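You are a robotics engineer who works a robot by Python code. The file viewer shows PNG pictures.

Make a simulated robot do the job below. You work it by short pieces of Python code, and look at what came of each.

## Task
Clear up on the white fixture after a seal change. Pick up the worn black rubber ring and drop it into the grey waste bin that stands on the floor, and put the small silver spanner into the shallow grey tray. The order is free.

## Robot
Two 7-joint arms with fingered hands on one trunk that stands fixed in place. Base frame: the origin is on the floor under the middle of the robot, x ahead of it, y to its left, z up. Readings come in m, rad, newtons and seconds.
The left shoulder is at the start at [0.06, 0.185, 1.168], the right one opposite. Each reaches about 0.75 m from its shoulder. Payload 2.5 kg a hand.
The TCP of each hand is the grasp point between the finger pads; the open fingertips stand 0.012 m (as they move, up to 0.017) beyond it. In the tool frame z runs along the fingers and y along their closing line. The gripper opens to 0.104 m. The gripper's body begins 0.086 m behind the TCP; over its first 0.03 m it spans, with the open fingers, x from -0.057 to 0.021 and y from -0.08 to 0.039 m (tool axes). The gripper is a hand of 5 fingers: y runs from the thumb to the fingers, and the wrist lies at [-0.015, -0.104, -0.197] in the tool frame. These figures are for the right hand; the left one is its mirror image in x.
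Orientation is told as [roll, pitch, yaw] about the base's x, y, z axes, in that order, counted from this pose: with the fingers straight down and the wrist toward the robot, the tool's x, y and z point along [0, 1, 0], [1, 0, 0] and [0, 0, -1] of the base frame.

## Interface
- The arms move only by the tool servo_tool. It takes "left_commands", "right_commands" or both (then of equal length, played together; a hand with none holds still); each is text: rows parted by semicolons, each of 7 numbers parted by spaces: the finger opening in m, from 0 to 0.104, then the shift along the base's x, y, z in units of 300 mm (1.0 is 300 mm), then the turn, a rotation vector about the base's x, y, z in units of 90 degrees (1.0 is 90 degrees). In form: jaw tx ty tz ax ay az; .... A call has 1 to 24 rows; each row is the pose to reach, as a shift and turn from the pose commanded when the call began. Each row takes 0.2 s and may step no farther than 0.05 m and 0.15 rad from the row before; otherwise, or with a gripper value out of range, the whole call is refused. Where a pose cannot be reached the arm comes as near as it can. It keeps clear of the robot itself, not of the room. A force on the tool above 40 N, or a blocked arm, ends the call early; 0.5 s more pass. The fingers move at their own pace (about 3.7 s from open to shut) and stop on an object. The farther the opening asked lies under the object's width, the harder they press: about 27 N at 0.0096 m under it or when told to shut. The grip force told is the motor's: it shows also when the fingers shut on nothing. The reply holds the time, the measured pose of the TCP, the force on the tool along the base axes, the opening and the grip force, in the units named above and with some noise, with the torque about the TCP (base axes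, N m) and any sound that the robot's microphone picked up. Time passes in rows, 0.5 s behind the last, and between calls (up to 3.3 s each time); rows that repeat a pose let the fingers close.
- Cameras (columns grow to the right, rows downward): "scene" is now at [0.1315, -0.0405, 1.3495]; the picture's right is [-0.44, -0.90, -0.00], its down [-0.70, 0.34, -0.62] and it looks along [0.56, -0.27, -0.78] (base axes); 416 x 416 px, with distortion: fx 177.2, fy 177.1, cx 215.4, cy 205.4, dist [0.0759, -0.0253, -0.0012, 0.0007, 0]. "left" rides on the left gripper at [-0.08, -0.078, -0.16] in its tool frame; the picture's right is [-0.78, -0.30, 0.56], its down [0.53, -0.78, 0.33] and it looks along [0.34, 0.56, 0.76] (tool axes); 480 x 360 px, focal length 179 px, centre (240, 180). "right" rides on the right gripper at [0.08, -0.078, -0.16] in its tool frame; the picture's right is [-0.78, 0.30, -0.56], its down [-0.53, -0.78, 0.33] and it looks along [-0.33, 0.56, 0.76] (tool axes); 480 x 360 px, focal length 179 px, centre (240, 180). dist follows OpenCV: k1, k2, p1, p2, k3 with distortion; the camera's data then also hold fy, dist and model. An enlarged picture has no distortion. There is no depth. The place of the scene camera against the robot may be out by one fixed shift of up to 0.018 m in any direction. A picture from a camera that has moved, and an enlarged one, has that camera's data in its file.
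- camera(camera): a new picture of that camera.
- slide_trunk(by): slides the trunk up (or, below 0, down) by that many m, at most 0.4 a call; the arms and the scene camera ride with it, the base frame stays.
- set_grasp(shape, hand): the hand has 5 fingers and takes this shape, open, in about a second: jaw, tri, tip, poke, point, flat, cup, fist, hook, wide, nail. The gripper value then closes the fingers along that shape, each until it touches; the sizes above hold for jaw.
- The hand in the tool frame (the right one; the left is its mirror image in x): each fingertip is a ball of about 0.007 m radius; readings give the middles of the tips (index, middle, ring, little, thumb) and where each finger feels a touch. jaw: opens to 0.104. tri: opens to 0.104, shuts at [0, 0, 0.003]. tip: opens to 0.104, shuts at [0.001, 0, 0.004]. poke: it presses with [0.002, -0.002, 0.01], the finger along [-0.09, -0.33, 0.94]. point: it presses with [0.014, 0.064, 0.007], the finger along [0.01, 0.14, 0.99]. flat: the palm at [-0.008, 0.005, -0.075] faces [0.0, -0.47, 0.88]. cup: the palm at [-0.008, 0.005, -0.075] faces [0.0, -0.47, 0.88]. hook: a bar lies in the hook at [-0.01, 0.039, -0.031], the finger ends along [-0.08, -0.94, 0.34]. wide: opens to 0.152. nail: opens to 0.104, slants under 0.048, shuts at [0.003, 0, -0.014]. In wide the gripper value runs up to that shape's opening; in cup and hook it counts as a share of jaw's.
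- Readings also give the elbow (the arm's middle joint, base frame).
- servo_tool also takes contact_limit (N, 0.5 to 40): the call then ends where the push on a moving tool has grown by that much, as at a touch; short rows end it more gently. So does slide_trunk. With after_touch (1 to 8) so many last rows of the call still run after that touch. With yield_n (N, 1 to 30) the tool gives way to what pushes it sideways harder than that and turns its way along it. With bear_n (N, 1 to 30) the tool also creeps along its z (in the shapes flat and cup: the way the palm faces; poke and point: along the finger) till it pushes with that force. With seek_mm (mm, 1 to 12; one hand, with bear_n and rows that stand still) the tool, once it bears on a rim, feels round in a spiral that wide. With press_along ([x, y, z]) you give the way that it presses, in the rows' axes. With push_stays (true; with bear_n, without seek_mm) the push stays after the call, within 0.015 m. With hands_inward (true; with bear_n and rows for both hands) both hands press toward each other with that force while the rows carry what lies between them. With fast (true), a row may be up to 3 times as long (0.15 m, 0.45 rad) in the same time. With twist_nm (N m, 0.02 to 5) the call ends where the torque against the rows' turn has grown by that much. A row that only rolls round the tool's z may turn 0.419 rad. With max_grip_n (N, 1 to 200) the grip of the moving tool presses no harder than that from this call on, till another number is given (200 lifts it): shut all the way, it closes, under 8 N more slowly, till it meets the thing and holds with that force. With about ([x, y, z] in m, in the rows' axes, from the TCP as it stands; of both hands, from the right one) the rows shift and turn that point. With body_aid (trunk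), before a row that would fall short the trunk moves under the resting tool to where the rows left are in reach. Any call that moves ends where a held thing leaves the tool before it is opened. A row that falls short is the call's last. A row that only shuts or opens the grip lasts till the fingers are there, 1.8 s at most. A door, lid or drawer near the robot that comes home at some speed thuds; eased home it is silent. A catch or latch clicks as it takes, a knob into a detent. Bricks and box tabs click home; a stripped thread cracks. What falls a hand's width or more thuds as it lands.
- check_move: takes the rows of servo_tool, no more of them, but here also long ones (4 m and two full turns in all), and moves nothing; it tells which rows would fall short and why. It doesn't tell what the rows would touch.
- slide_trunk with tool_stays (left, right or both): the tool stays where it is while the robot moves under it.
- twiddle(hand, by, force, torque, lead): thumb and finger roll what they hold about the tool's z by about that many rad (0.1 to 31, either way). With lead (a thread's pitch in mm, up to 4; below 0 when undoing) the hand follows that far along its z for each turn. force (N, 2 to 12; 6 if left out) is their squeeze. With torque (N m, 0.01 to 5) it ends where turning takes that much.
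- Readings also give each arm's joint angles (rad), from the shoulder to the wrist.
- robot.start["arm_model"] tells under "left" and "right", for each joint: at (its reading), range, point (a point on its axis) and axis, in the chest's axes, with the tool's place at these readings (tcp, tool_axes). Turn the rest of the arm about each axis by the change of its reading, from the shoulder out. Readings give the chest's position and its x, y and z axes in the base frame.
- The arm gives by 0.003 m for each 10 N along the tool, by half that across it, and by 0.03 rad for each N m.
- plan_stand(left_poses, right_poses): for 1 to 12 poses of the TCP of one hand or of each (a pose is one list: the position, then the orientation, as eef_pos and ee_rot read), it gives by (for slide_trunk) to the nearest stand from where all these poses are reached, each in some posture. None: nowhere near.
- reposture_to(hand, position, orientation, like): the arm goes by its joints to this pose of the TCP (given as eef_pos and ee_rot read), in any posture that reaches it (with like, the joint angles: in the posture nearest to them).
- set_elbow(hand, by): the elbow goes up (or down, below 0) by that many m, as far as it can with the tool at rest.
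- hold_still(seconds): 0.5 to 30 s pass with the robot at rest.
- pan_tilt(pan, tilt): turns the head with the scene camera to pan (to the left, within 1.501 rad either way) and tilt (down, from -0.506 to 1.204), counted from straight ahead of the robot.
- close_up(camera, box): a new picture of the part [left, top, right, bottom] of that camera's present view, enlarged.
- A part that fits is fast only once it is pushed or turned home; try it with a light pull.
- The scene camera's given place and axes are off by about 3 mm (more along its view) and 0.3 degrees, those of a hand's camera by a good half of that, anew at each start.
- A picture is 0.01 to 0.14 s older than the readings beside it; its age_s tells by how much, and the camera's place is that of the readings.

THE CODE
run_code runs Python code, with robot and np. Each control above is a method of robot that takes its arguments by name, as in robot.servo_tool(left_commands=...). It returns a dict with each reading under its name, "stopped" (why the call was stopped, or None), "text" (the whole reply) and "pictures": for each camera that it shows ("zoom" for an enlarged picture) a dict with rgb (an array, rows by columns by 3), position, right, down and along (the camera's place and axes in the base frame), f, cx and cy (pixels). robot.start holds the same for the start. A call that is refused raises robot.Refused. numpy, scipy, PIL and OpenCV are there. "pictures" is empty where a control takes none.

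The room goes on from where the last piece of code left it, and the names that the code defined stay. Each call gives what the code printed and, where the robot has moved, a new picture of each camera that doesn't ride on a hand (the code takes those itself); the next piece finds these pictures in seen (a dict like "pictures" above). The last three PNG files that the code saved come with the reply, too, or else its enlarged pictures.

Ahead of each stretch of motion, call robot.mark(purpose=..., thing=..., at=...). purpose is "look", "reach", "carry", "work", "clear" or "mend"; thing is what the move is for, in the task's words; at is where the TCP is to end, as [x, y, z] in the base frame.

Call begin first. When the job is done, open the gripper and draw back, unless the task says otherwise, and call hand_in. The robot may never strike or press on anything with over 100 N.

Request:
begin()

```text
The code runs in /workdir/runs/start0.
clock: 0.0
left_eef_pos: [0.439, -0.0522, 1.0612]
left_ee_rot: [-0.001, 0.001, 0.0]
left_ft_force: [-0.6, -0.3, -0.3]
left_wrist_torque: [0.02, 0.02, 0.03]
left_gripper_width: 0.1036
left_gripper_force: 0.0
left_shape: jaw
left_fingertips: [[-0.0058, 0.0585, 0.0033], [0.0106, 0.0593, 0.0038], [0.0281, 0.0596, -0.0004], [0.0431, 0.0572, -0.0195], [-0.0003, -0.0585, 0.0023]]
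left_joint angles: [1.941, 0.199, -1.62, 1.782, 1.283, -1.527, 1.599]
left_elbow: [0.3094, 0.2213, 1.2619]
right_eef_pos: [0.252, -0.3256, 1.1263]
right_ee_rot: [0.0, 0.003, -0.001]
right_ft_force: [1.1, -0.2, -0.4]
right_wrist_torque: [0.0, 0.0, -0.04]
right_gripper_width: 0.1037
right_gripper_force: 0.1
right_shape: jaw
right_fingertips: [[0.0055, 0.058, 0.0026], [-0.0114, 0.0588, 0.0034], [-0.0275, 0.0585, 0.0001], [-0.0433, 0.0571, -0.0187], [-0.0003, -0.0587, 0.0018]]
right_joint angles: [1.328, 2.173, -0.623, 2.375, 1.998, -1.349, 0.382]
right_elbow: [-0.0756, -0.4126, 1.2179]
trunk travel left (down, up): [-0.723, 0.127]
chest position: [0.003, -0.0012, 1.1678]
chest axes: [[1.0, -0.0002, -0.0023], [0.0002, 1.0, 0.0018], [0.0023, -0.0018, 1.0]]
head pan, tilt: [-0.45, 0.894]
at 0 s; pictures: scene
```

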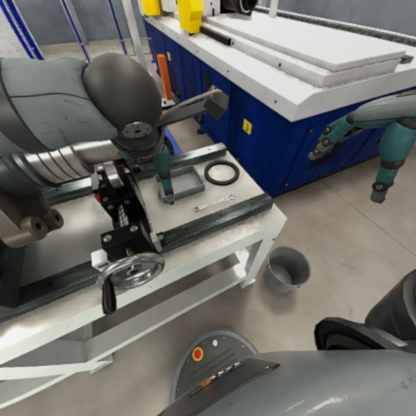

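```python
from PIL import Image
print(robot.start.keys())
print(robot.start['arm_model'])
for k,v in robot.start['pictures'].items():
    print(k,{a:b for a,b in v.items() if a!='rgb'})
z1=robot.close_up(camera='scene',box=[150,140,270,260])
print(z1['text'])
z2=robot.close_up(camera='scene',box=[240,220,330,310])
l0=robot.camera(camera='left')
r0=robot.camera(camera='right')
Image.fromarray(z1['pictures']['zoom']['rgb']).save('z1.png')
Image.fromarray(l0['pictures']['left']['rgb']).save('l0.png')
Image.fromarray(r0['pictures']['right']['rgb']).save('r0.png')
for z in (z1,z2,l0,r0):
  for k,v in z['pictures'].items():
    print(k,v['rgb'].shape,{a:b for a,b in v.items() if a!='rgb'})
```

```text
dict_keys(['stopped', 'text', 'clock', 'left_eef_pos', 'left_ee_rot', 'left_ft_force', 'left_wrist_torque', 'left_gripper_width', 'left_gripper_force', 'left_shape', 'left_fingertips', 'left_joint angles', 'left_elbow', 'right_eef_pos', 'right_ee_rot', 'right_ft_force', 'right_wrist_torque', 'right_gripper_width', 'right_gripper_force', 'right_shape', 'right_fingertips', 'right_joint angles', 'right_elbow', 'trunk travel left (down, up)', 'chest position', 'chest axes', 'head pan, tilt', 'pictures', 'arm_model'])
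{'left': {'at': [1.94011, 0.19914, -1.62054, 1.78268, 1.28264, -1.52734, 1.5982], 'range': [[-1.15192, 2.96706], [-0.40143, 2.56563], [-2.56563, 2.56563], [0.03491, 2.51327], [-2.86234, 2.86234], [-2.00713, 2.00713], [-3.00197, 3.00197]], 'point': [[0.0574, 0.1269, -0.0001], [0.0574, 0.1871, -0.0003], [0.1313, 0.2032, 0.0285], [0.308, 0.2211, 0.0963], [0.3272, 0.1394, 0.0994], [0.3281, -0.0338, 0.0911], [0.3614, -0.0339, 0.0473]], 'axis': [[0.0, -1.0, 0.0018], [-0.3631, 0.0017, 0.9317], [-0.9133, -0.1984, -0.3556], [0.3535, 0.047, -0.9343], [-0.0055, 0.9988, 0.0481], [-0.7964, 0.0247, -0.6043], [-0.6044, 0.0018, 0.7967]], 'slides': [False, False, False, False, False, False, False], 'tcp': [0.4332, -0.0493, -0.1058], 'tool_axes': [[-0.001, 1.0, -0.0031], [1.0, 0.0011, 0.0033], [0.0033, -0.0031, -1.0]]}, 'right': {'at': [1.32837, 2.17293, -0.62238, 2.37504, 1.99823, -1.34862, 0.3831], 'range': [[-1.15192, 2.96706], [-0.40143, 2.56563], [-2.56563, 2.56563], [0.03491, 2.51327], [-2.86234, 2.86234], [-2.00713, 2.00713], [-3.00197, 3.00197]], 'point': [[0.0574, -0.1227, 0.0003], [0.0574, -0.1829, 0.0004], [0.0128, -0.2496, 0.0115], [-0.078, -0.4119, 0.0507], [-0.0064, -0.3982, 0.0926], [0.1417, -0.3349, 0.1568], [0.1749, -0.335, 0.113]], 'axis': [[0.0, -1.0, 0.0018], [-0.2379, -0.0018, -0.9713], [-0.5501, -0.8239, 0.1362], [-0.5117, 0.4616, 0.7246], [0.854, 0.3653, 0.3704], [0.2975, -0.927, 0.2284], [0.6045, -0.0023, -0.7966]], 'slides': [False, False, False, False, False, False, False], 'tcp': [0.2468, -0.3205, -0.0401], 'tool_axes': [[0.0003, 1.0, -0.0027], [1.0, -0.0003, 0.0033], [0.0033, -0.0027, -1.0]]}}
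scene {'position': array([ 0.1315, -0.0405,  1.3495]), 'right': array([-4.353e-01, -9.003e-01, -7.000e-04]), 'down': array([-0.7029,  0.3404, -0.6245]), 'along': array([ 0.5625, -0.2714, -0.781 ]), 'f': 177.2, 'cx': 215.4, 'cy': 205.4, 'fy': 177.1, 'dist': array([ 0.0759, -0.0253, -0.0012,  0.0007,  0.    ]), 'model': 'radial', 'age_s': 0.05}
right {'position': array([ 0.1727, -0.2436,  1.286 ]), 'right': array([ 0.297 , -0.7768,  0.5553]), 'down': array([-0.7776, -0.5343, -0.3314]), 'along': array([ 0.5542, -0.3333, -0.7627]), 'f': 178.9, 'cx': 240.0, 'cy': 180.0, 'age_s': 0.029}
left {'position': array([ 0.3604, -0.1341,  1.2205]), 'right': array([-0.2962, -0.7767, -0.5559]), 'down': array([-0.7776,  0.534 , -0.332 ]), 'along': array([ 0.5546,  0.3339, -0.7621]), 'f': 178.9, 'cx': 240.0, 'cy': 180.0, 'age_s': 0.045}
3.49 times; it has an f, cx and cy of its own
zoom (416, 416, 3) {'position': array([ 0.1315, -0.0405,  1.3495]), 'right': array([-4.353e-01, -9.003e-01, -7.000e-04]), 'down': array([-0.7029,  0.3404, -0.6245]), 'along': array([ 0.5625, -0.2714, -0.781 ]), 'f': 619.2, 'cx': 226.5, 'cy': 226.1, 'age_s': 0.05}
zoom (416, 416, 3) {'position': array([ 0.1315, -0.0405,  1.3495]), 'right': array([-4.353e-01, -9.003e-01, -7.000e-04]), 'down': array([-0.7029,  0.3404, -0.6245]), 'along': array([ 0.5625, -0.2714, -0.781 ]), 'f': 836.0, 'cx': -111.9, 'cy': -67.5, 'age_s': 0.05}
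left (360, 480, 3) {'position': array([ 0.3604, -0.1341,  1.2205]), 'right': array([-0.2962, -0.7767, -0.5559]), 'down': array([-0.7776,  0.534 , -0.332 ]), 'along': array([ 0.5546,  0.3339, -0.7621]), 'f': 178.9, 'cx': 240.0, 'cy': 180.0, 'age_s': 0.045}
right (360, 480, 3) {'position': array([ 0.1727, -0.2436,  1.286 ]), 'right': array([ 0.297 , -0.7768,  0.5553]), 'down': array([-0.7776, -0.5343, -0.3314]), 'along': array([ 0.5542, -0.3333, -0.7627]), 'f': 178.9, 'cx': 240.0, 'cy': 180.0, 'age_s': 0.029}
at 0 s; pictures: z1.png, l0.png, r0.png
```

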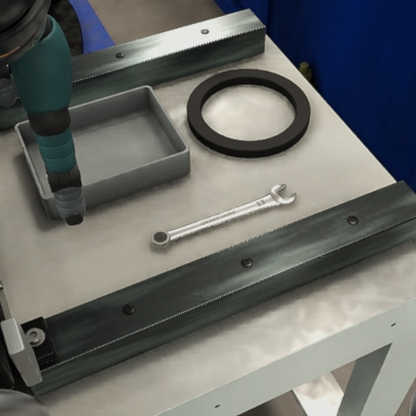

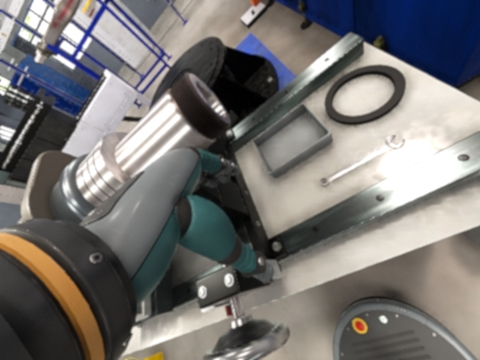

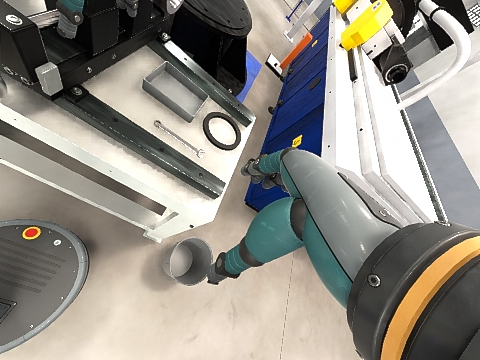

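```python
def Z(cam,box,name=None):
    r=robot.close_up(camera=cam,box=box)
    p=r['pictures']['zoom']
    if name: save(p,name)
    return p
def save(p,name,s=2):
    im=Image.fromarray(p['rgb']); im=im.resize((im.width*s,im.height*s),Image.LANCZOS); im.save(name)
zs=Z('scene',[155,148,255,248],'zs.png')
zl=Z('left',[245,55,425,205],'zl.png')
zr=Z('right',[130,55,260,175],'zr.png')
for p in (zs,zl,zr): print(p['rgb'].shape,{a:b for a,b in p.items() if a!='rgb'})
```

```text
(416, 416, 3) {'position': array([ 0.1315, -0.0405,  1.3495]), 'right': array([-4.353e-01, -9.003e-01, -7.000e-04]), 'down': array([-0.7029,  0.3404, -0.6245]), 'along': array([ 0.5625, -0.2714, -0.781 ]), 'f': 742.2, 'cx': 250.9, 'cy': 238.1, 'age_s': 0.05}
(360, 480, 3) {'position': array([ 0.3604, -0.1341,  1.2205]), 'right': array([-0.2962, -0.7767, -0.5559]), 'down': array([-0.7776,  0.534 , -0.332 ]), 'along': array([ 0.5546,  0.3339, -0.7621]), 'f': 429.5, 'cx': 12.0, 'cy': 300.0, 'age_s': 0.045}
(360, 480, 3) {'position': array([ 0.1727, -0.2436,  1.286 ]), 'right': array([ 0.297 , -0.7768,  0.5553]), 'down': array([-0.7776, -0.5343, -0.3314]), 'along': array([ 0.5542, -0.3333, -0.7627]), 'f': 536.8, 'cx': 375.0, 'cy': 375.0, 'age_s': 0.029}
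at 0 s; pictures: zs.png, zl.png, zr.png
```

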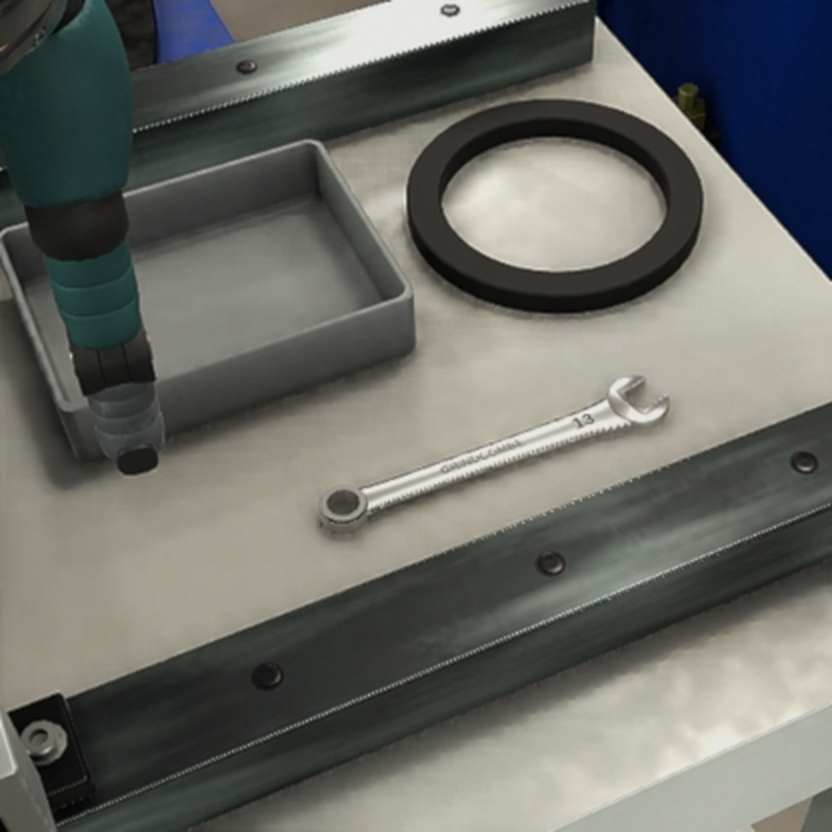

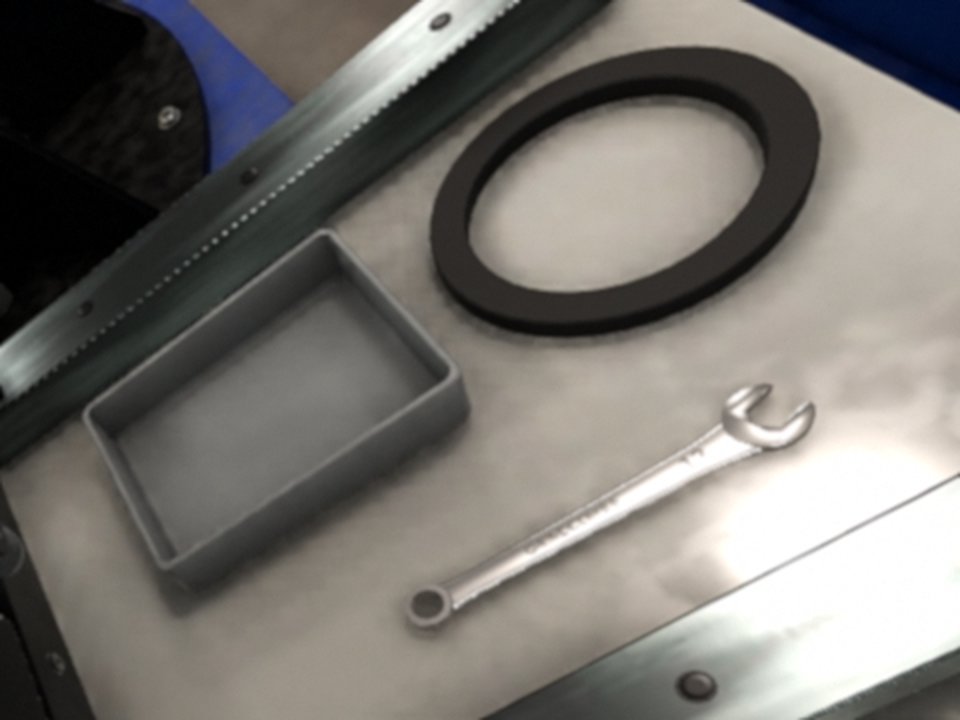

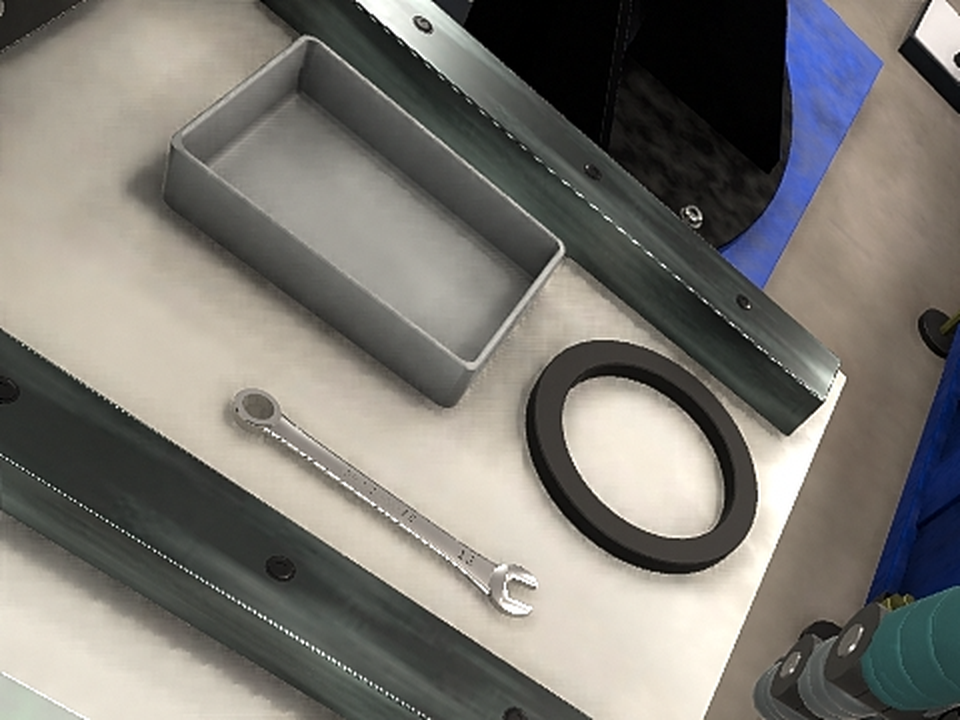

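```python
np.set_printoptions(precision=4,suppress=True)
def ray(p,uv,s=2,off=None):
    u=(uv[0]+0.5)/s-0.5; v=(uv[1]+0.5)/s-0.5
    u=uv[0]/s; v=uv[1]/s
    d=p['along']+p['right']*(u-p['cx'])/p['f']+p['down']*(v-p['cy'])/p['f']
    o=p['position'].copy()
    if off is not None: o=o+off
    return o,d/np.linalg.norm(d)
def tri(rs):
    A=np.zeros((3,3));b=np.zeros(3)
    for o,d in rs:
        M=np.eye(3)-np.outer(d,d);A+=M;b+=M@o
    x=np.linalg.solve(A,b)
    return x,[round(1000*np.linalg.norm(np.cross(x-o,d)),1) for o,d in rs]
def onz(r,z):
    o,d=r; return o+d*(z-o[2])/d[2]
def proj(p,x,s=2,off=None):
    o=p['position']+(0 if off is None else off)
    d=np.asarray(x)-o
    w=d@p['along']
    return np.stack([(p['cx']+p['f']*(d@p['right'])/w)*s,(p['cy']+p['f']*(d@p['down'])/w)*s],-1)
F={'spring':[(343,503),(428,603),(257,406)],
'spjaw':[(637,396),(759,415),(508,588)],
'tipA':[(642,379),(769,386),(536,581)],
'tipB':[(667,399),(812,403),(535,608)],
'trayFR':[(314,142),(329,232),(563,246)],
'trayNR':[(409,293),(457,372),(470,368)],
'trayNL':[(63,409),(167,568),(174,143)],
'trayFL':[None,(86,411),(307,38)],
'boltN2':[(551,563),(697,685),(281,567)],
'boltN1':[(267,675),None,(3,388)],
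'boltN3':[(804,462),None,(517,717)],
'boltF2':[(247,66),(250,176),(592,171)],
'boltF3':[(450,9),(440,21),(744,302)],
'boltF1':[None,(86,308),(423,23)],
}
P=[zs,zl,zr]
for k,v in F.items():
    if v[1] and v[2]: print(k,'LR',*tri([ray(zl,v[1]),ray(zr,v[2])]))
    print(k,'all',*tri([ray(p,u) for p,u in zip(P,v) if u]))
from scipy.optimize import least_squares
def res(off):
    out=[]
    for k,v in F.items():
        rs=[ray(p,u,off=off if i==0 else None) for i,(p,u) in enumerate(zip(P,v)) if u]
        x,_=tri(rs)
        for o,d in rs: out+=list(np.cross(x-o,d))
    return np.array(out)
s=least_squares(res,np.zeros(3)); soff=s.x; print(soff,np.abs(s.fun).max())
for k,v in F.items():
    print(k,*tri([ray(p,u,off=soff if i==0 else None) for i,(p,u) in enumerate(zip(P,v)) if u]))
```

```text
spring LR [ 0.5244 -0.1437  0.8083] [np.float64(2.9), np.float64(2.9)]
spring all [ 0.5133 -0.147   0.8337] [np.float64(5.9), np.float64(3.2), np.float64(7.8)]
spjaw LR [ 0.5258 -0.2911  0.8015] [np.float64(3.8), np.float64(3.8)]
spjaw all [ 0.5122 -0.2879  0.832 ] [np.float64(9.8), np.float64(6.9), np.float64(9.8)]
tipA LR [ 0.5327 -0.2997  0.8096] [np.float64(1.9), np.float64(1.9)]
tipA all [ 0.5223 -0.2972  0.8319] [np.float64(7.8), np.float64(5.5), np.float64(6.6)]
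tipB LR [ 0.519  -0.3064  0.8066] [np.float64(1.3), np.float64(1.3)]
tipB all [ 0.5099 -0.304   0.8276] [np.float64(7.5), np.float64(5.5), np.float64(5.9)]
trayFR LR [ 0.7175 -0.2113  0.8457] [np.float64(1.6), np.float64(1.6)]
trayFR all [ 0.6969 -0.2107  0.8709] [np.float64(9.5), np.float64(3.6), np.float64(8.0)]
trayNR LR [ 0.6025 -0.2117  0.8388] [np.float64(2.9), np.float64(2.9)]
trayNR all [ 0.5855 -0.2115  0.8664] [np.float64(8.2), np.float64(3.9), np.float64(9.0)]
trayNL LR [ 0.5991 -0.0492  0.8416] [np.float64(2.4), np.float64(2.4)]
trayNL all [ 0.5882 -0.0545  0.8624] [np.float64(8.2), np.float64(1.1), np.float64(7.7)]
trayFL LR [ 0.7243 -0.0481  0.8398] [np.float64(3.8), np.float64(3.8)]
trayFL all [ 0.7243 -0.0481  0.8398] [np.float64(3.8), np.float64(3.8)]
boltN2 LR [ 0.4342 -0.2001  0.8435] [np.float64(2.4), np.float64(2.4)]
boltN2 all [ 0.4281 -0.2016  0.864 ] [np.float64(6.3), np.float64(4.7), np.float64(6.8)]
boltN1 all [ 0.4234 -0.0868  0.8698] [np.float64(5.2), np.float64(5.2)]
boltN3 all [ 0.4111 -0.311   0.8899] [np.float64(4.6), np.float64(4.6)]
boltF2 LR [ 0.7848 -0.1993  0.8505] [np.float64(2.4), np.float64(2.4)]
boltF2 all [ 0.7594 -0.1993  0.8772] [np.float64(10.7), np.float64(3.4), np.float64(9.1)]
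boltF3 LR [ 0.7912 -0.319   0.8459] [np.float64(2.2), np.float64(2.2)]
boltF3 all [ 0.7666 -0.3141  0.8719] [np.float64(11.6), np.float64(5.7), np.float64(8.8)]
boltF1 LR [ 0.7858 -0.0812  0.8503] [np.float64(2.3), np.float64(2.3)]
boltF1 all [ 0.7858 -0.0812  0.8503] [np.float64(2.3), np.float64(2.3)]
[ 0.0036  0.0062 -0.024 ] 0.003894014033794635
spring [ 0.5237 -0.144   0.8095] [np.float64(0.4), np.float64(2.8), np.float64(3.0)]
spjaw [ 0.5234 -0.2906  0.8067] [np.float64(1.7), np.float64(3.3), np.float64(4.6)]
tipA [ 0.5336 -0.3001  0.8072] [np.float64(1.0), np.float64(2.4), np.float64(1.6)]
tipB [ 0.5203 -0.3068  0.8034] [np.float64(1.2), np.float64(2.0), np.float64(1.0)]
trayFR [ 0.7201 -0.2113  0.8431] [np.float64(0.6), np.float64(1.9), np.float64(1.3)]
trayNR [ 0.602  -0.2117  0.8395] [np.float64(0.2), np.float64(2.8), np.float64(3.0)]
trayNL [ 0.6011 -0.0482  0.8396] [np.float64(0.8), np.float64(2.6), np.float64(2.4)]
trayFL [ 0.7243 -0.0481  0.8398] [np.float64(3.8), np.float64(3.8)]
boltN2 [ 0.4341 -0.2001  0.8435] [np.float64(0.1), np.float64(2.4), np.float64(2.4)]
boltN1 [ 0.4303 -0.0803  0.8491] [np.float64(0.7), np.float64(0.7)]
boltN3 [ 0.4332 -0.3187  0.844 ] [np.float64(0.4), np.float64(0.4)]
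boltF2 [ 0.7853 -0.1993  0.85  ] [np.float64(0.1), np.float64(2.5), np.float64(2.4)]
boltF3 [ 0.7908 -0.319   0.8461] [np.float64(0.3), np.float64(2.2), np.float64(2.1)]
boltF1 [ 0.7858 -0.0812  0.8503] [np.float64(2.3), np.float64(2.3)]
at 0 s; pictures: none, as the robot has not moved
```

```python
zsb=Z('scene',[230,190,340,300],'zsb.png')
zrb=Z('right',[130,190,260,300],'zrb.png')
zsa=Z('scene',[0,0,416,416],'zsa.png')
for p in (zsb,zrb,zsa): print(p['rgb'].shape,{a:b for a,b in p.items() if a!='rgb'})
```

```text
(416, 416, 3) {'position': array([ 0.1315, -0.0405,  1.3495]), 'right': array([-0.4353, -0.9003, -0.0007]), 'down': array([-0.7029,  0.3404, -0.6245]), 'along': array([ 0.5625, -0.2714, -0.781 ]), 'f': 680.6, 'cx': -51.3, 'cy': 58.9, 'age_s': 0.05}
(360, 480, 3) {'position': array([ 0.1727, -0.2436,  1.286 ]), 'right': array([ 0.297 , -0.7768,  0.5553]), 'down': array([-0.7776, -0.5343, -0.3314]), 'along': array([ 0.5542, -0.3333, -0.7627]), 'f': 585.6, 'cx': 387.3, 'cy': -32.7, 'age_s': 0.029}
(416, 416, 3) {'position': array([ 0.1315, -0.0405,  1.3495]), 'right': array([-0.4353, -0.9003, -0.0007]), 'down': array([-0.7029,  0.3404, -0.6245]), 'along': array([ 0.5625, -0.2714, -0.781 ]), 'f': 179.4, 'cx': 217.1, 'cy': 202.9, 'age_s': 0.05}
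at 0 s; pictures: zsb.png, zrb.png, zsa.png
```

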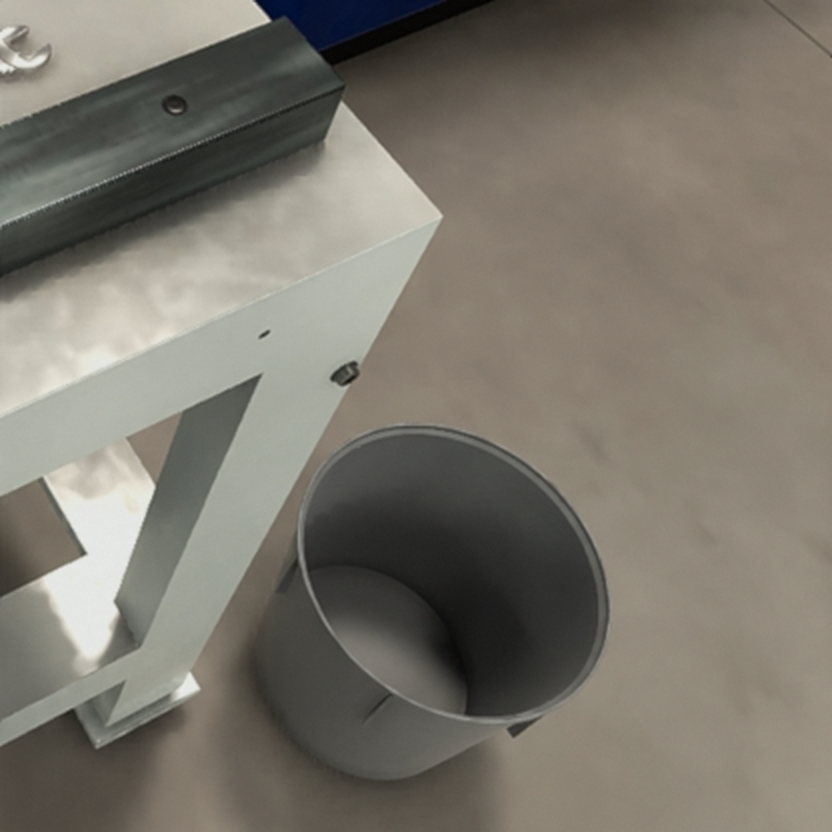

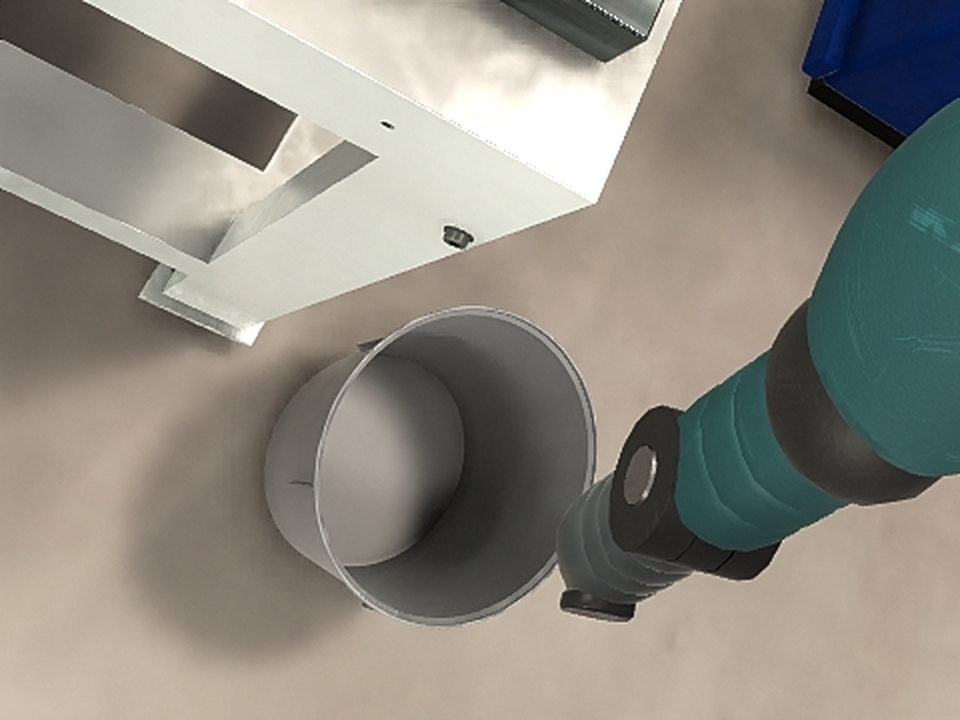

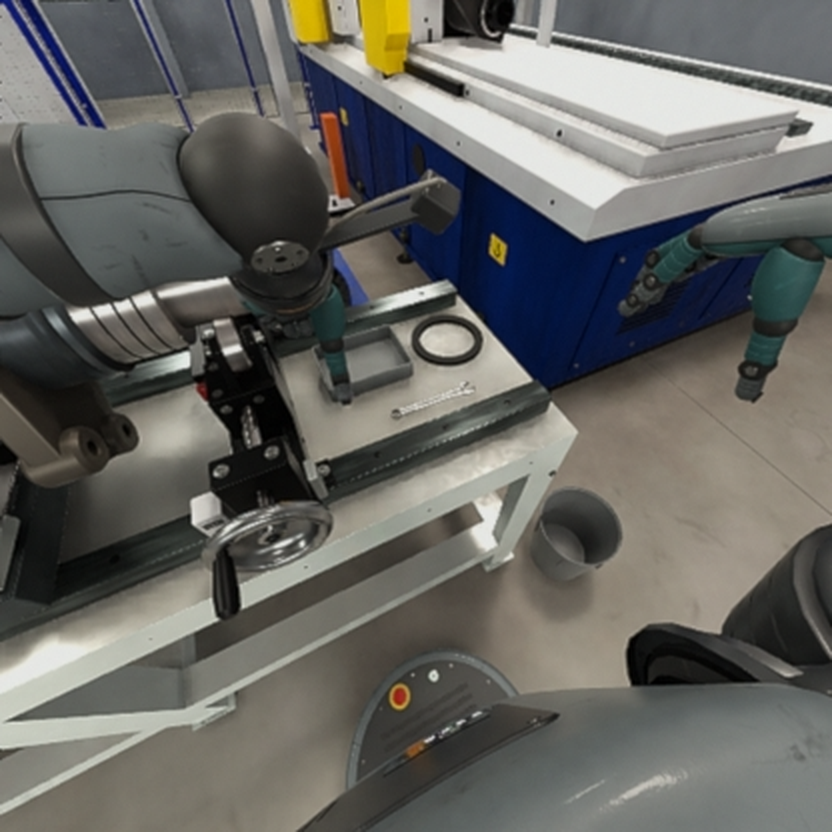

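```python
zl_t=Z('left',[250,95,346,175],'zl_t.png')
zr_t=Z('right',[135,55,215,128],'zr_t.png')
zs_t=Z('scene',[148,152,218,222],'zs_t.png')
for p in (zl_t,zr_t,zs_t): print(p['rgb'].shape,{a:b for a,b in p.items() if a!='rgb'})
```

```text
(360, 480, 3) {'position': array([ 0.3604, -0.1341,  1.2205]), 'right': array([-0.2962, -0.7767, -0.5559]), 'down': array([-0.7776,  0.534 , -0.332 ]), 'along': array([ 0.5546,  0.3339, -0.7621]), 'f': 805.2, 'cx': -21.0, 'cy': 382.5, 'age_s': 0.045}
(360, 480, 3) {'position': array([ 0.1727, -0.2436,  1.286 ]), 'right': array([ 0.297 , -0.7768,  0.5553]), 'down': array([-0.7776, -0.5343, -0.3314]), 'along': array([ 0.5542, -0.3333, -0.7627]), 'f': 882.4, 'cx': 560.5, 'cy': 616.4, 'age_s': 0.029}
(416, 416, 3) {'position': array([ 0.1315, -0.0405,  1.3495]), 'right': array([-0.4353, -0.9003, -0.0007]), 'down': array([-0.7029,  0.3404, -0.6245]), 'along': array([ 0.5625, -0.2714, -0.781 ]), 'f': 1059.2, 'cx': 399.6, 'cy': 316.7, 'age_s': 0.05}
at 0 s; pictures: zl_t.png, zr_t.png, zs_t.png
```

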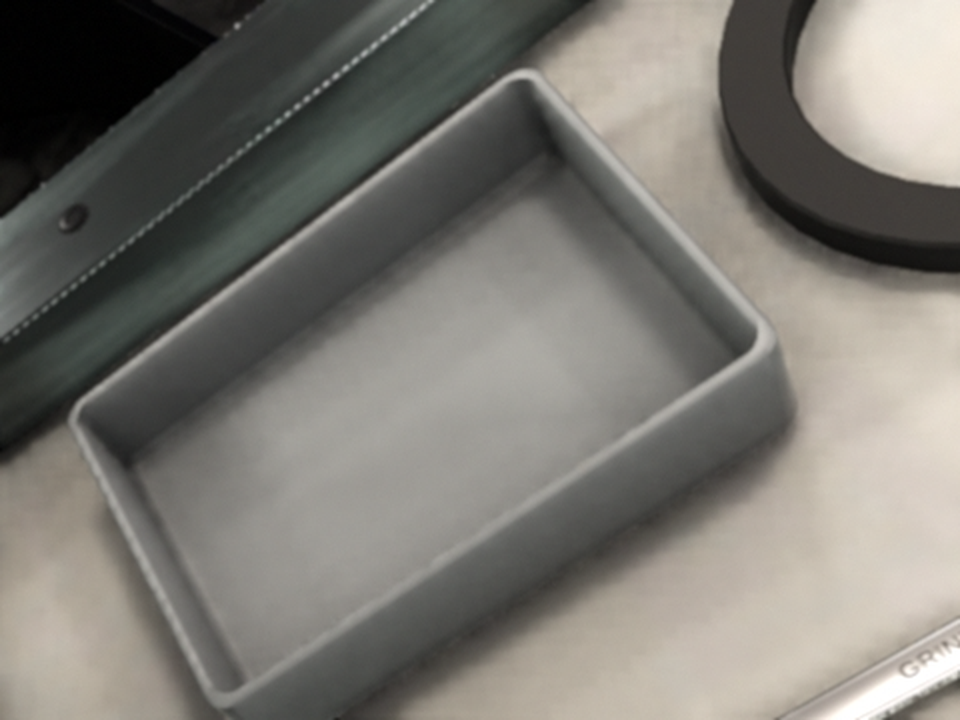

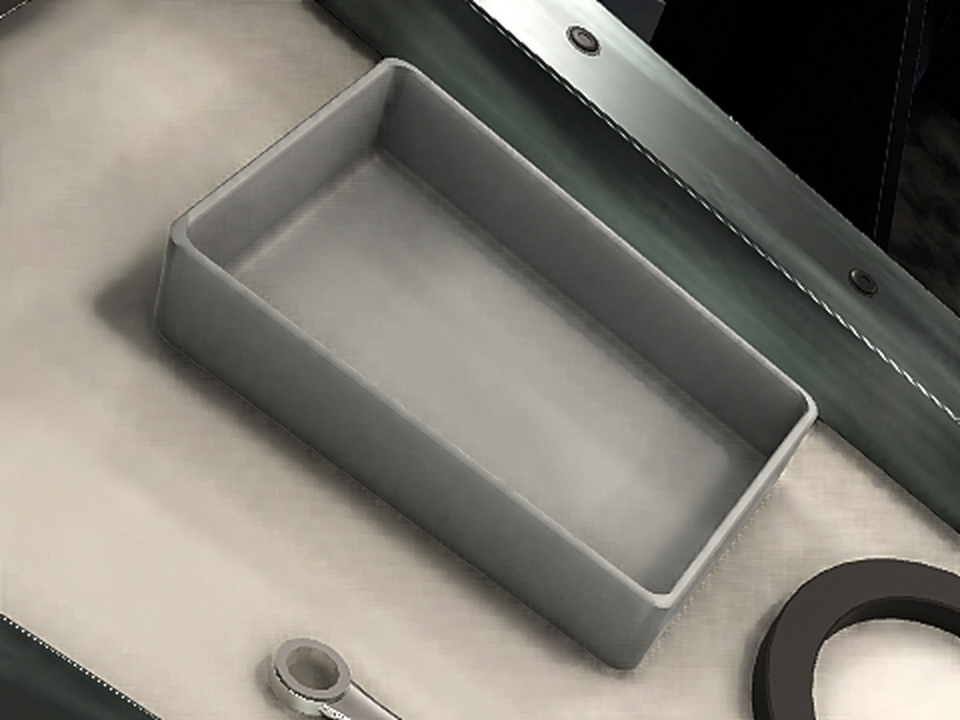

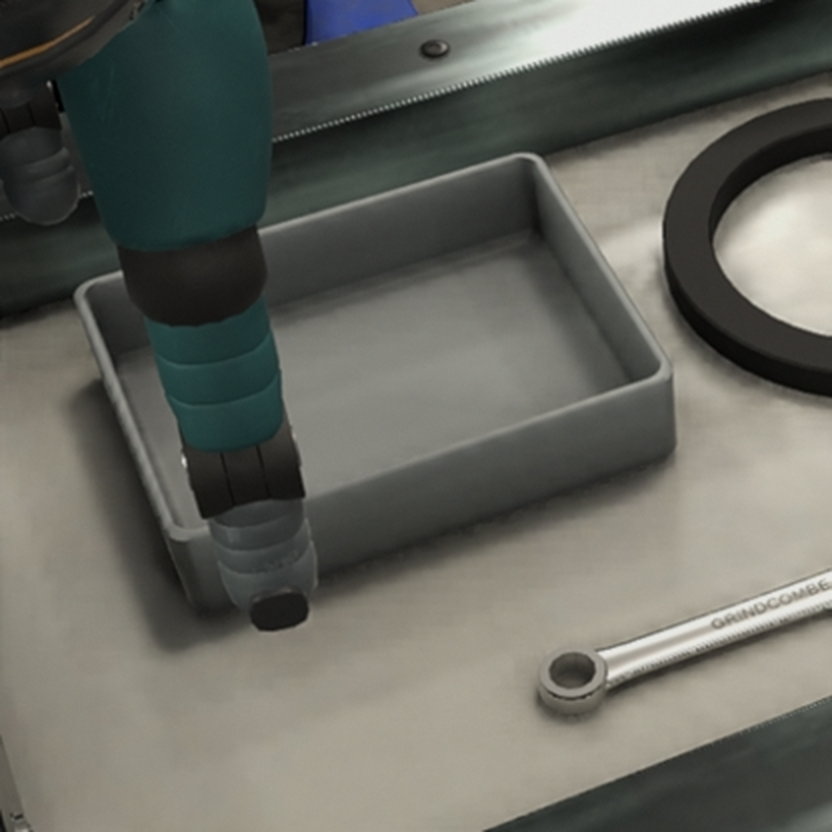

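```python
zl_s=Z('left',[314,124,410,196],'zl_s.png')
zr_s=Z('right',[140,108,220,168],'zr_s.png')
zs_s=Z('scene',[180,168,250,238],'zs_s.png')
for p in (zl_s,zr_s,zs_s): print(p['rgb'].shape,{a:b for a,b in p.items() if a!='rgb'})
```

```text
(360, 480, 3) {'position': array([ 0.3604, -0.1341,  1.2205]), 'right': array([-0.2962, -0.7767, -0.5559]), 'down': array([-0.7776,  0.534 , -0.332 ]), 'along': array([ 0.5546,  0.3339, -0.7621]), 'f': 894.7, 'cx': -370.0, 'cy': 280.0, 'age_s': 0.045}
(360, 480, 3) {'position': array([ 0.1727, -0.2436,  1.286 ]), 'right': array([ 0.297 , -0.7768,  0.5553]), 'down': array([-0.7776, -0.5343, -0.3314]), 'along': array([ 0.5542, -0.3333, -0.7627]), 'f': 1073.6, 'cx': 600.0, 'cy': 432.0, 'age_s': 0.029}
(416, 416, 3) {'position': array([ 0.1315, -0.0405,  1.3495]), 'right': array([-0.4353, -0.9003, -0.0007]), 'down': array([-0.7029,  0.3404, -0.6245]), 'along': array([ 0.5625, -0.2714, -0.781 ]), 'f': 1055.4, 'cx': 210.4, 'cy': 221.9, 'age_s': 0.05}
at 0 s; pictures: zl_s.png, zr_s.png, zs_s.png
```

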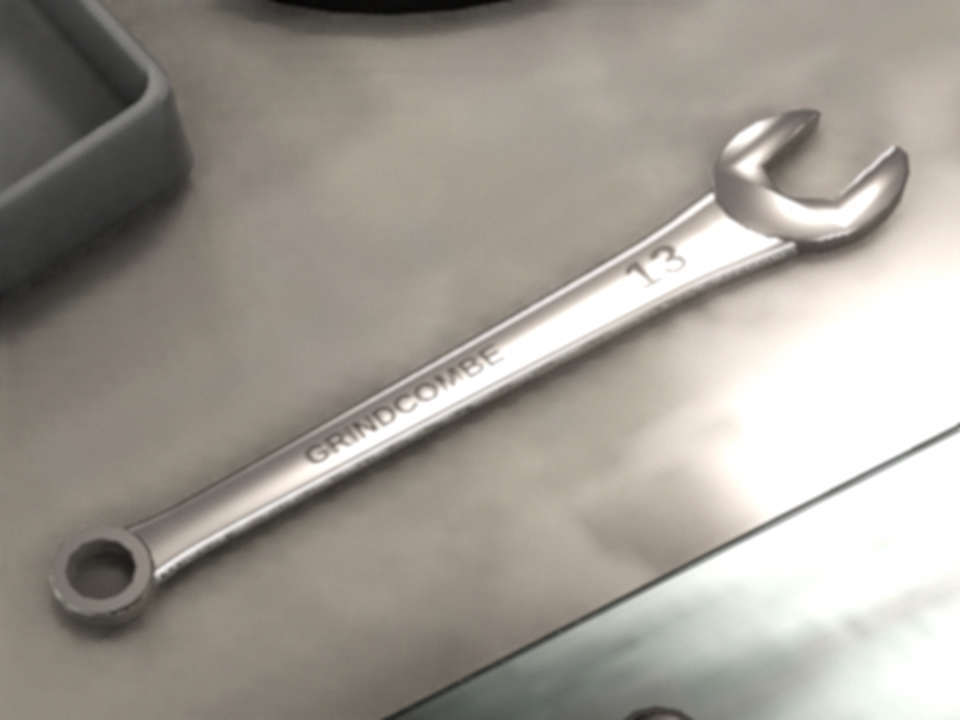

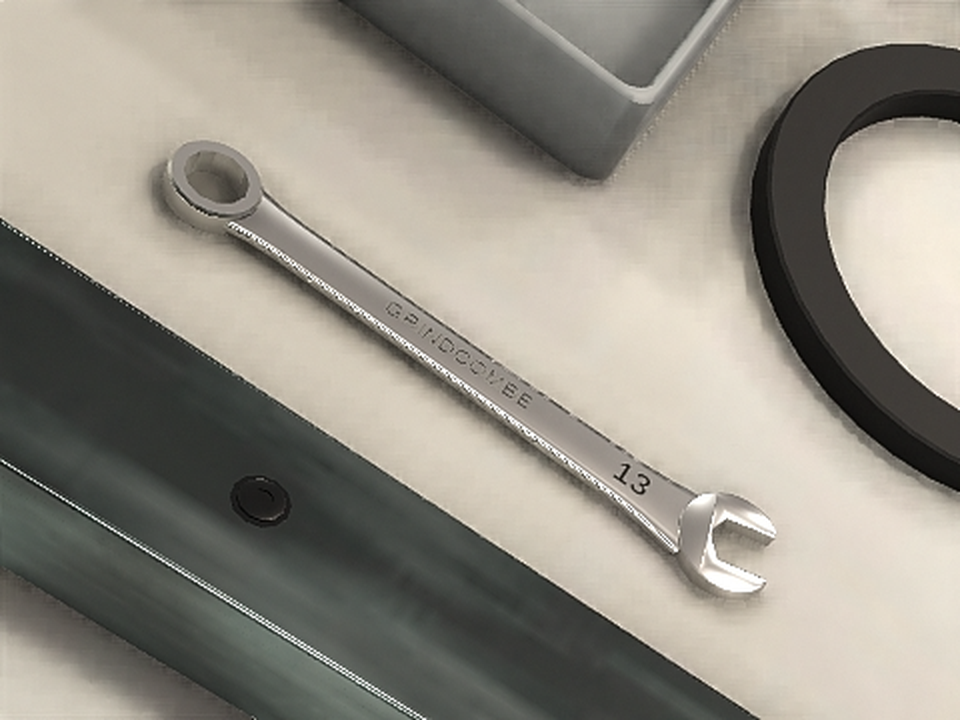

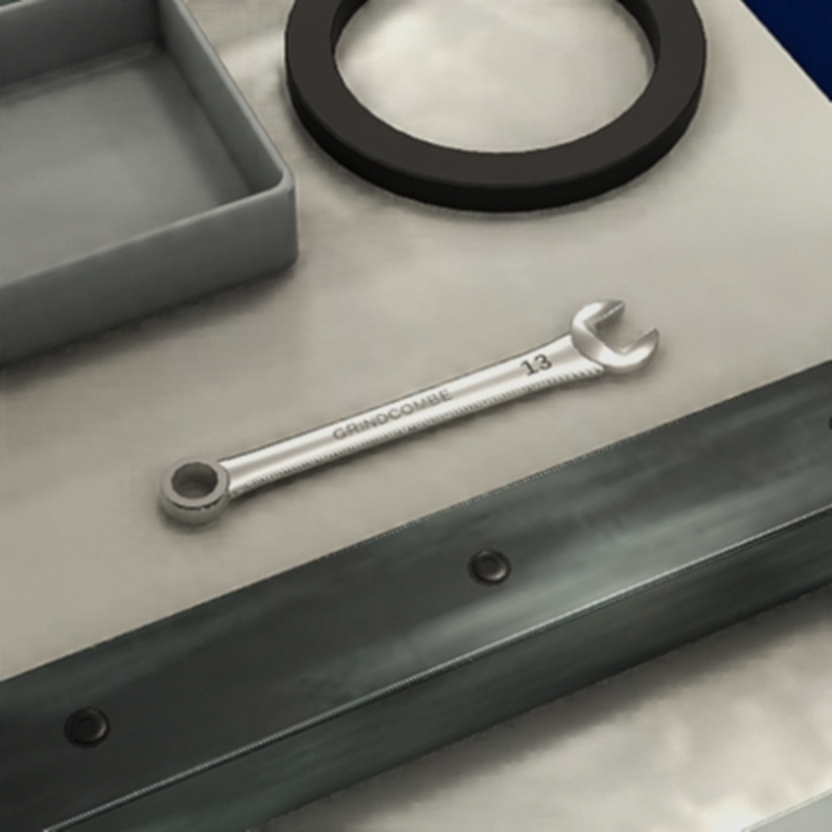

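```python
from scipy.spatial.transform import Rotation as Rot
# observations: name -> list of (camera id, picture, uv)
OBS={
'spring':[('s',zs_s,(195,481)),('l',zl_s,(101,570)),('r',zr_s,(217,178)),('s',zs_t,(573,671)),('r',zr_t,(311,667))],
'13':[('s',zs_s,(536,365)),('l',zl_s,(656,267)),('r',zr_s,(632,479))],
'G':[('s',zs_s,(339,434)),('l',zl_s,(317,454)),('r',zr_s,(394,310))],
'tipA':[('s',zs_s,(624,302)),('l',zl_s,(818,112)),('r',zr_s,(774,535))],
'tipB':[('s',zs_s,(656,329)),('l',zl_s,(897,147)),('r',zr_s,(765,580))],
'boltN2':[('s',zs_s,(489,567)),('l',zl,(697,685)),('r',zr_s,(261,500))],
'boltN1':[('s',zs_s,(87,726))],
'boltN3':[('s',zsb,(175,104)),('s',zs,(804,462))],
'boltF2':[('s',zs_t,(433,48)),('l',zl,(250,176)),('r',zr_t,(863,281))],
'boltF3':[('s',zs,(450,9)),('l',zl,(440,21)),('r',zr,(744,302))],
'boltF1':[('l',zl_t,(73,218)),('r',zr_t,(584,40))],
'trayFR':[('s',zs_t,(532,158)),('l',zl_t,(526,74)),('r',zr_t,(813,408))],
'trayNR':[('s',zs_t,(666,373)),('l',zl_t,(766,337)),('r',zr_t,(663,601))],
'trayNL':[('s',zs_t,(175,533)),('l',zl_t,(223,699)),('r',zr_t,(180,230))],
'trayFL':[('s',zs_t,(81,291)),('l',zl_t,(76,414)),('r',zr_t,(394,63))],
'tcorner':[('s',zsb,(442,216)),('r',zrb,(596,204))],
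'hole':[('s',zsb,(264,334)),('r',zrb,(387,125))],
'inner':[('s',zsb,(262,373)),('r',zrb,(378,156))],
'foot1':[('s',zsb,(97,747)),('r',zrb,(139,296))],
'foot2':[('s',zsb,(200,689)),('r',zrb,(251,345))],
'railb':[('s',zsb,(324,141)),('r',zrb,(606,62))],
'inner2':[('s',zsb,(139,649)),('r',zrb,(209,263))],
}
def corr(p,c):
    q=dict(p);R=Rot.from_rotvec(c[3:6]).as_matrix()
    q['position']=p['position']+c[:3]
    for a in('right','down','along'):q[a]=R@p[a]
    return q
names=list(OBS)
X0=[]
for n in names:
    if len(set(c for c,_,_ in OBS[n]))>1:
        X0.append(tri([ray(p,u,off=soff if c=='s' else None) for c,p,u in OBS[n]])[0])
    else:
        c,p,u=OBS[n][0]; X0.append(onz(ray(p,u,off=soff),0.847))
ci={'s':0,'l':1,'r':2}
def res(v):
    C=v[:18].reshape(3,6);X=dict(zip(names,v[18:].reshape(-1,3)))
    out=[]
    for n in names:
        for c,p,u in OBS[n]:
            out+=list((proj(corr(p,C[ci[c]]),X[n])-u)/(1.5 if not n.startswith('tray') else 2.5))
    out+=list(C[0,:3]/0.009)+list(C[0,3:]/0.004)
    for i in(1,2): out+=list(C[i,:3]/0.002)+list(C[i,3:]/0.003)
    for grp in (['boltN1','boltN2','boltN3','boltF1','boltF2','boltF3'],['trayFR','trayNR','trayNL','trayFL']):
        z=np.array([X[g][2] for g in grp]); out+=list((z-z.mean())/0.0005)
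    out+=[(X['foot1'][2]-0.005)/0.005,(X['foot2'][2]-0.005)/0.005]
    return np.array(out)
s=least_squares(res,np.r_[soff,np.zeros(15),np.ravel(X0)],x_scale=0.01)
C=s.x[:18].reshape(3,6);X=dict(zip(names,s.x[18:].reshape(-1,3)))
print(C,s.cost,len(s.fun)-len(s.x))
cov=np.linalg.inv(s.jac.T@s.jac);sd=np.sqrt(np.diag(cov))[18:].reshape(-1,3)
for n,e in zip(names,sd):print(n,X[n],e)
```

```text
[[ 0.0003  0.0071 -0.0175  0.0029  0.0027  0.0017]
 [ 0.0006  0.0015  0.0002  0.0008  0.0005 -0.0004]
 [-0.0006 -0.0019  0.0005 -0.0025 -0.0029 -0.001 ]] 13.572410256078179 60
spring [ 0.5286 -0.144   0.8021] [0.003  0.0018 0.0045]
13 [ 0.5279 -0.2655  0.7975] [0.003  0.0019 0.0045]
G [ 0.5286 -0.194   0.7986] [0.003  0.0017 0.0045]
tipA [ 0.539  -0.305   0.7985] [0.0031 0.002  0.0045]
tipB [ 0.5245 -0.3091  0.7981] [0.003  0.002  0.0045]
boltN2 [ 0.4373 -0.2011  0.8368] [0.0023 0.0017 0.0042]
boltN1 [ 0.4379 -0.0792  0.8367] [0.0024 0.0021 0.0043]
boltN3 [ 0.4372 -0.3233  0.8367] [0.0025 0.0023 0.0043]
boltF2 [ 0.8048 -0.201   0.8367] [0.0056 0.0019 0.0043]
boltF3 [ 0.8048 -0.3235  0.8367] [0.0057 0.0024 0.0043]
boltF1 [ 0.8048 -0.0786  0.8366] [0.0057 0.0023 0.0043]
trayFR [ 0.7338 -0.2132  0.8319] [0.0051 0.0019 0.0044]
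trayNR [ 0.6102 -0.2129  0.8319] [0.0038 0.0018 0.0044]
trayNL [ 0.6107 -0.0464  0.832 ] [0.0038 0.0023 0.0044]
trayFL [ 0.7339 -0.0464  0.8319] [0.005  0.0024 0.0044]
tcorner [ 0.352  -0.4294  0.7885] [0.0023 0.0031 0.0053]
hole [ 0.3506 -0.3347  0.7498] [0.0022 0.0023 0.0055]
inner [ 0.3515 -0.3466  0.6992] [0.0022 0.0025 0.006 ]
foot1 [ 0.3438 -0.3335  0.0058] [0.003  0.003  0.0048]
foot2 [ 0.3453 -0.4462  0.0057] [0.0031 0.0032 0.0048]
railb [ 0.4144 -0.4054  0.7897] [0.0027 0.0029 0.0053]
inner2 [ 0.3559 -0.35    0.2306] [0.0031 0.0032 0.0111]
at 0 s; pictures: none, as the robot has not moved
```

```python
import cv2
def cp(c,p): return corr(p,C[ci[c]])
def ortho(p,z,x0,x1,y0,y1,res=0.00025,name=None,grid=0.01):
    # up = +x, left = +y
    xs=np.arange(x1,x0,-res);ys=np.arange(y1,y0,-res)
    XX,YY=np.meshgrid(xs,ys,indexing='ij')
    uv=proj(p,np.stack([XX,YY,np.full_like(XX,z)],-1),s=1)-0.5
    im=cv2.remap(p['rgb'],uv[...,0].astype('f4'),uv[...,1].astype('f4'),cv2.INTER_CUBIC).copy()
    ov=im.copy()
    for x in np.arange(np.ceil(x0/grid)*grid,x1,grid):
        r=int(round((x1-x)/res));cv2.line(ov,(0,r),(im.shape[1],r),(255,0,0),1);cv2.putText(im,'%.2f'%x,(0,r-2),0,0.4,(255,255,0));cv2.putText(ov,'%.2f'%x,(0,r-2),0,0.4,(255,255,0))
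    for y in np.arange(np.ceil(y0/grid)*grid,y1,grid):
        c=int(round((y1-y)/res));cv2.line(ov,(c,0),(c,im.shape[0]),(255,0,0),1)
        for I in(im,ov):cv2.putText(I,'%d'%round(y*100),(c+2,12),0,0.4,(255,255,0))
    im=cv2.addWeighted(im,0.75,ov,0.25,0)
    if name: Image.fromarray(im).save(name)
    return im
ortho(cp('l',zl_s),0.798,0.47,0.59,-0.33,-0.11,name='o1.png')
ortho(cp('l',zl_t),0.832,0.59,0.75,-0.235,-0.025,name='o2.png')
ortho(cp('l',zl),0.804,0.56,0.78,-0.41,-0.19,name='o3.png')
# bin rim
bs=[(416,424),(300,530),(608,606),(478,722),(345,650),(540,477),(570,692),(345,445)]
br=[(470,306),(316,480),(596,440),(440,626),(350,582),(360,365),(550,337),(520,597)]
def rb(v):
    out=[]
    for c,p,U in(('s',zsb,bs),('r',zrb,br)):
        for u in U: out.append(np.linalg.norm(onz(ray(cp(c,p),u),v[2])[:2]-v[:2])-v[3])
    return out
sb=least_squares(rb,[0.2,-0.5,0.3,0.12]);print('bin',sb.x,np.abs(sb.fun).max())
# near rail far edge / near edge
for u in [(0,682),(832,362)]:print('rail far edge',onz(ray(cp('s',zs_s),u),0.835))
for u in [(46,830),(832,500)]:print('rail near edge',onz(ray(cp('s',zs_s),u),0.835))
for u in [(133,130),(594,0)]:print('far rail near edge',onz(ray(cp('s',zs),u),0.835))
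for u in [(594,62),(340,140)]:print('far rail foot',onz(ray(cp('s',zs),u),0.792))
for u in [(600,17),(832,275)]:print('table right edge',onz(ray(cp('s',zs),u),0.792))
```

```text
bin [ 0.3024 -0.6131  0.2369  0.1218] 0.0017030942138773486
rail far edge [ 0.4626 -0.0626  0.835 ]
rail far edge [ 0.4614 -0.3324  0.835 ]
rail near edge [ 0.4139 -0.0588  0.835 ]
rail near edge [ 0.416  -0.3034  0.835 ]
far rail near edge [ 0.781  -0.1299  0.835 ]
far rail near edge [ 0.7787 -0.4024  0.835 ]
far rail foot [ 0.7787 -0.4047  0.792 ]
far rail foot [ 0.7774 -0.2413  0.792 ]
table right edge [ 0.8172 -0.4293  0.792 ]
table right edge [ 0.5641 -0.4309  0.792 ]
at 0 s; pictures: o1.png, o2.png, o3.png
```

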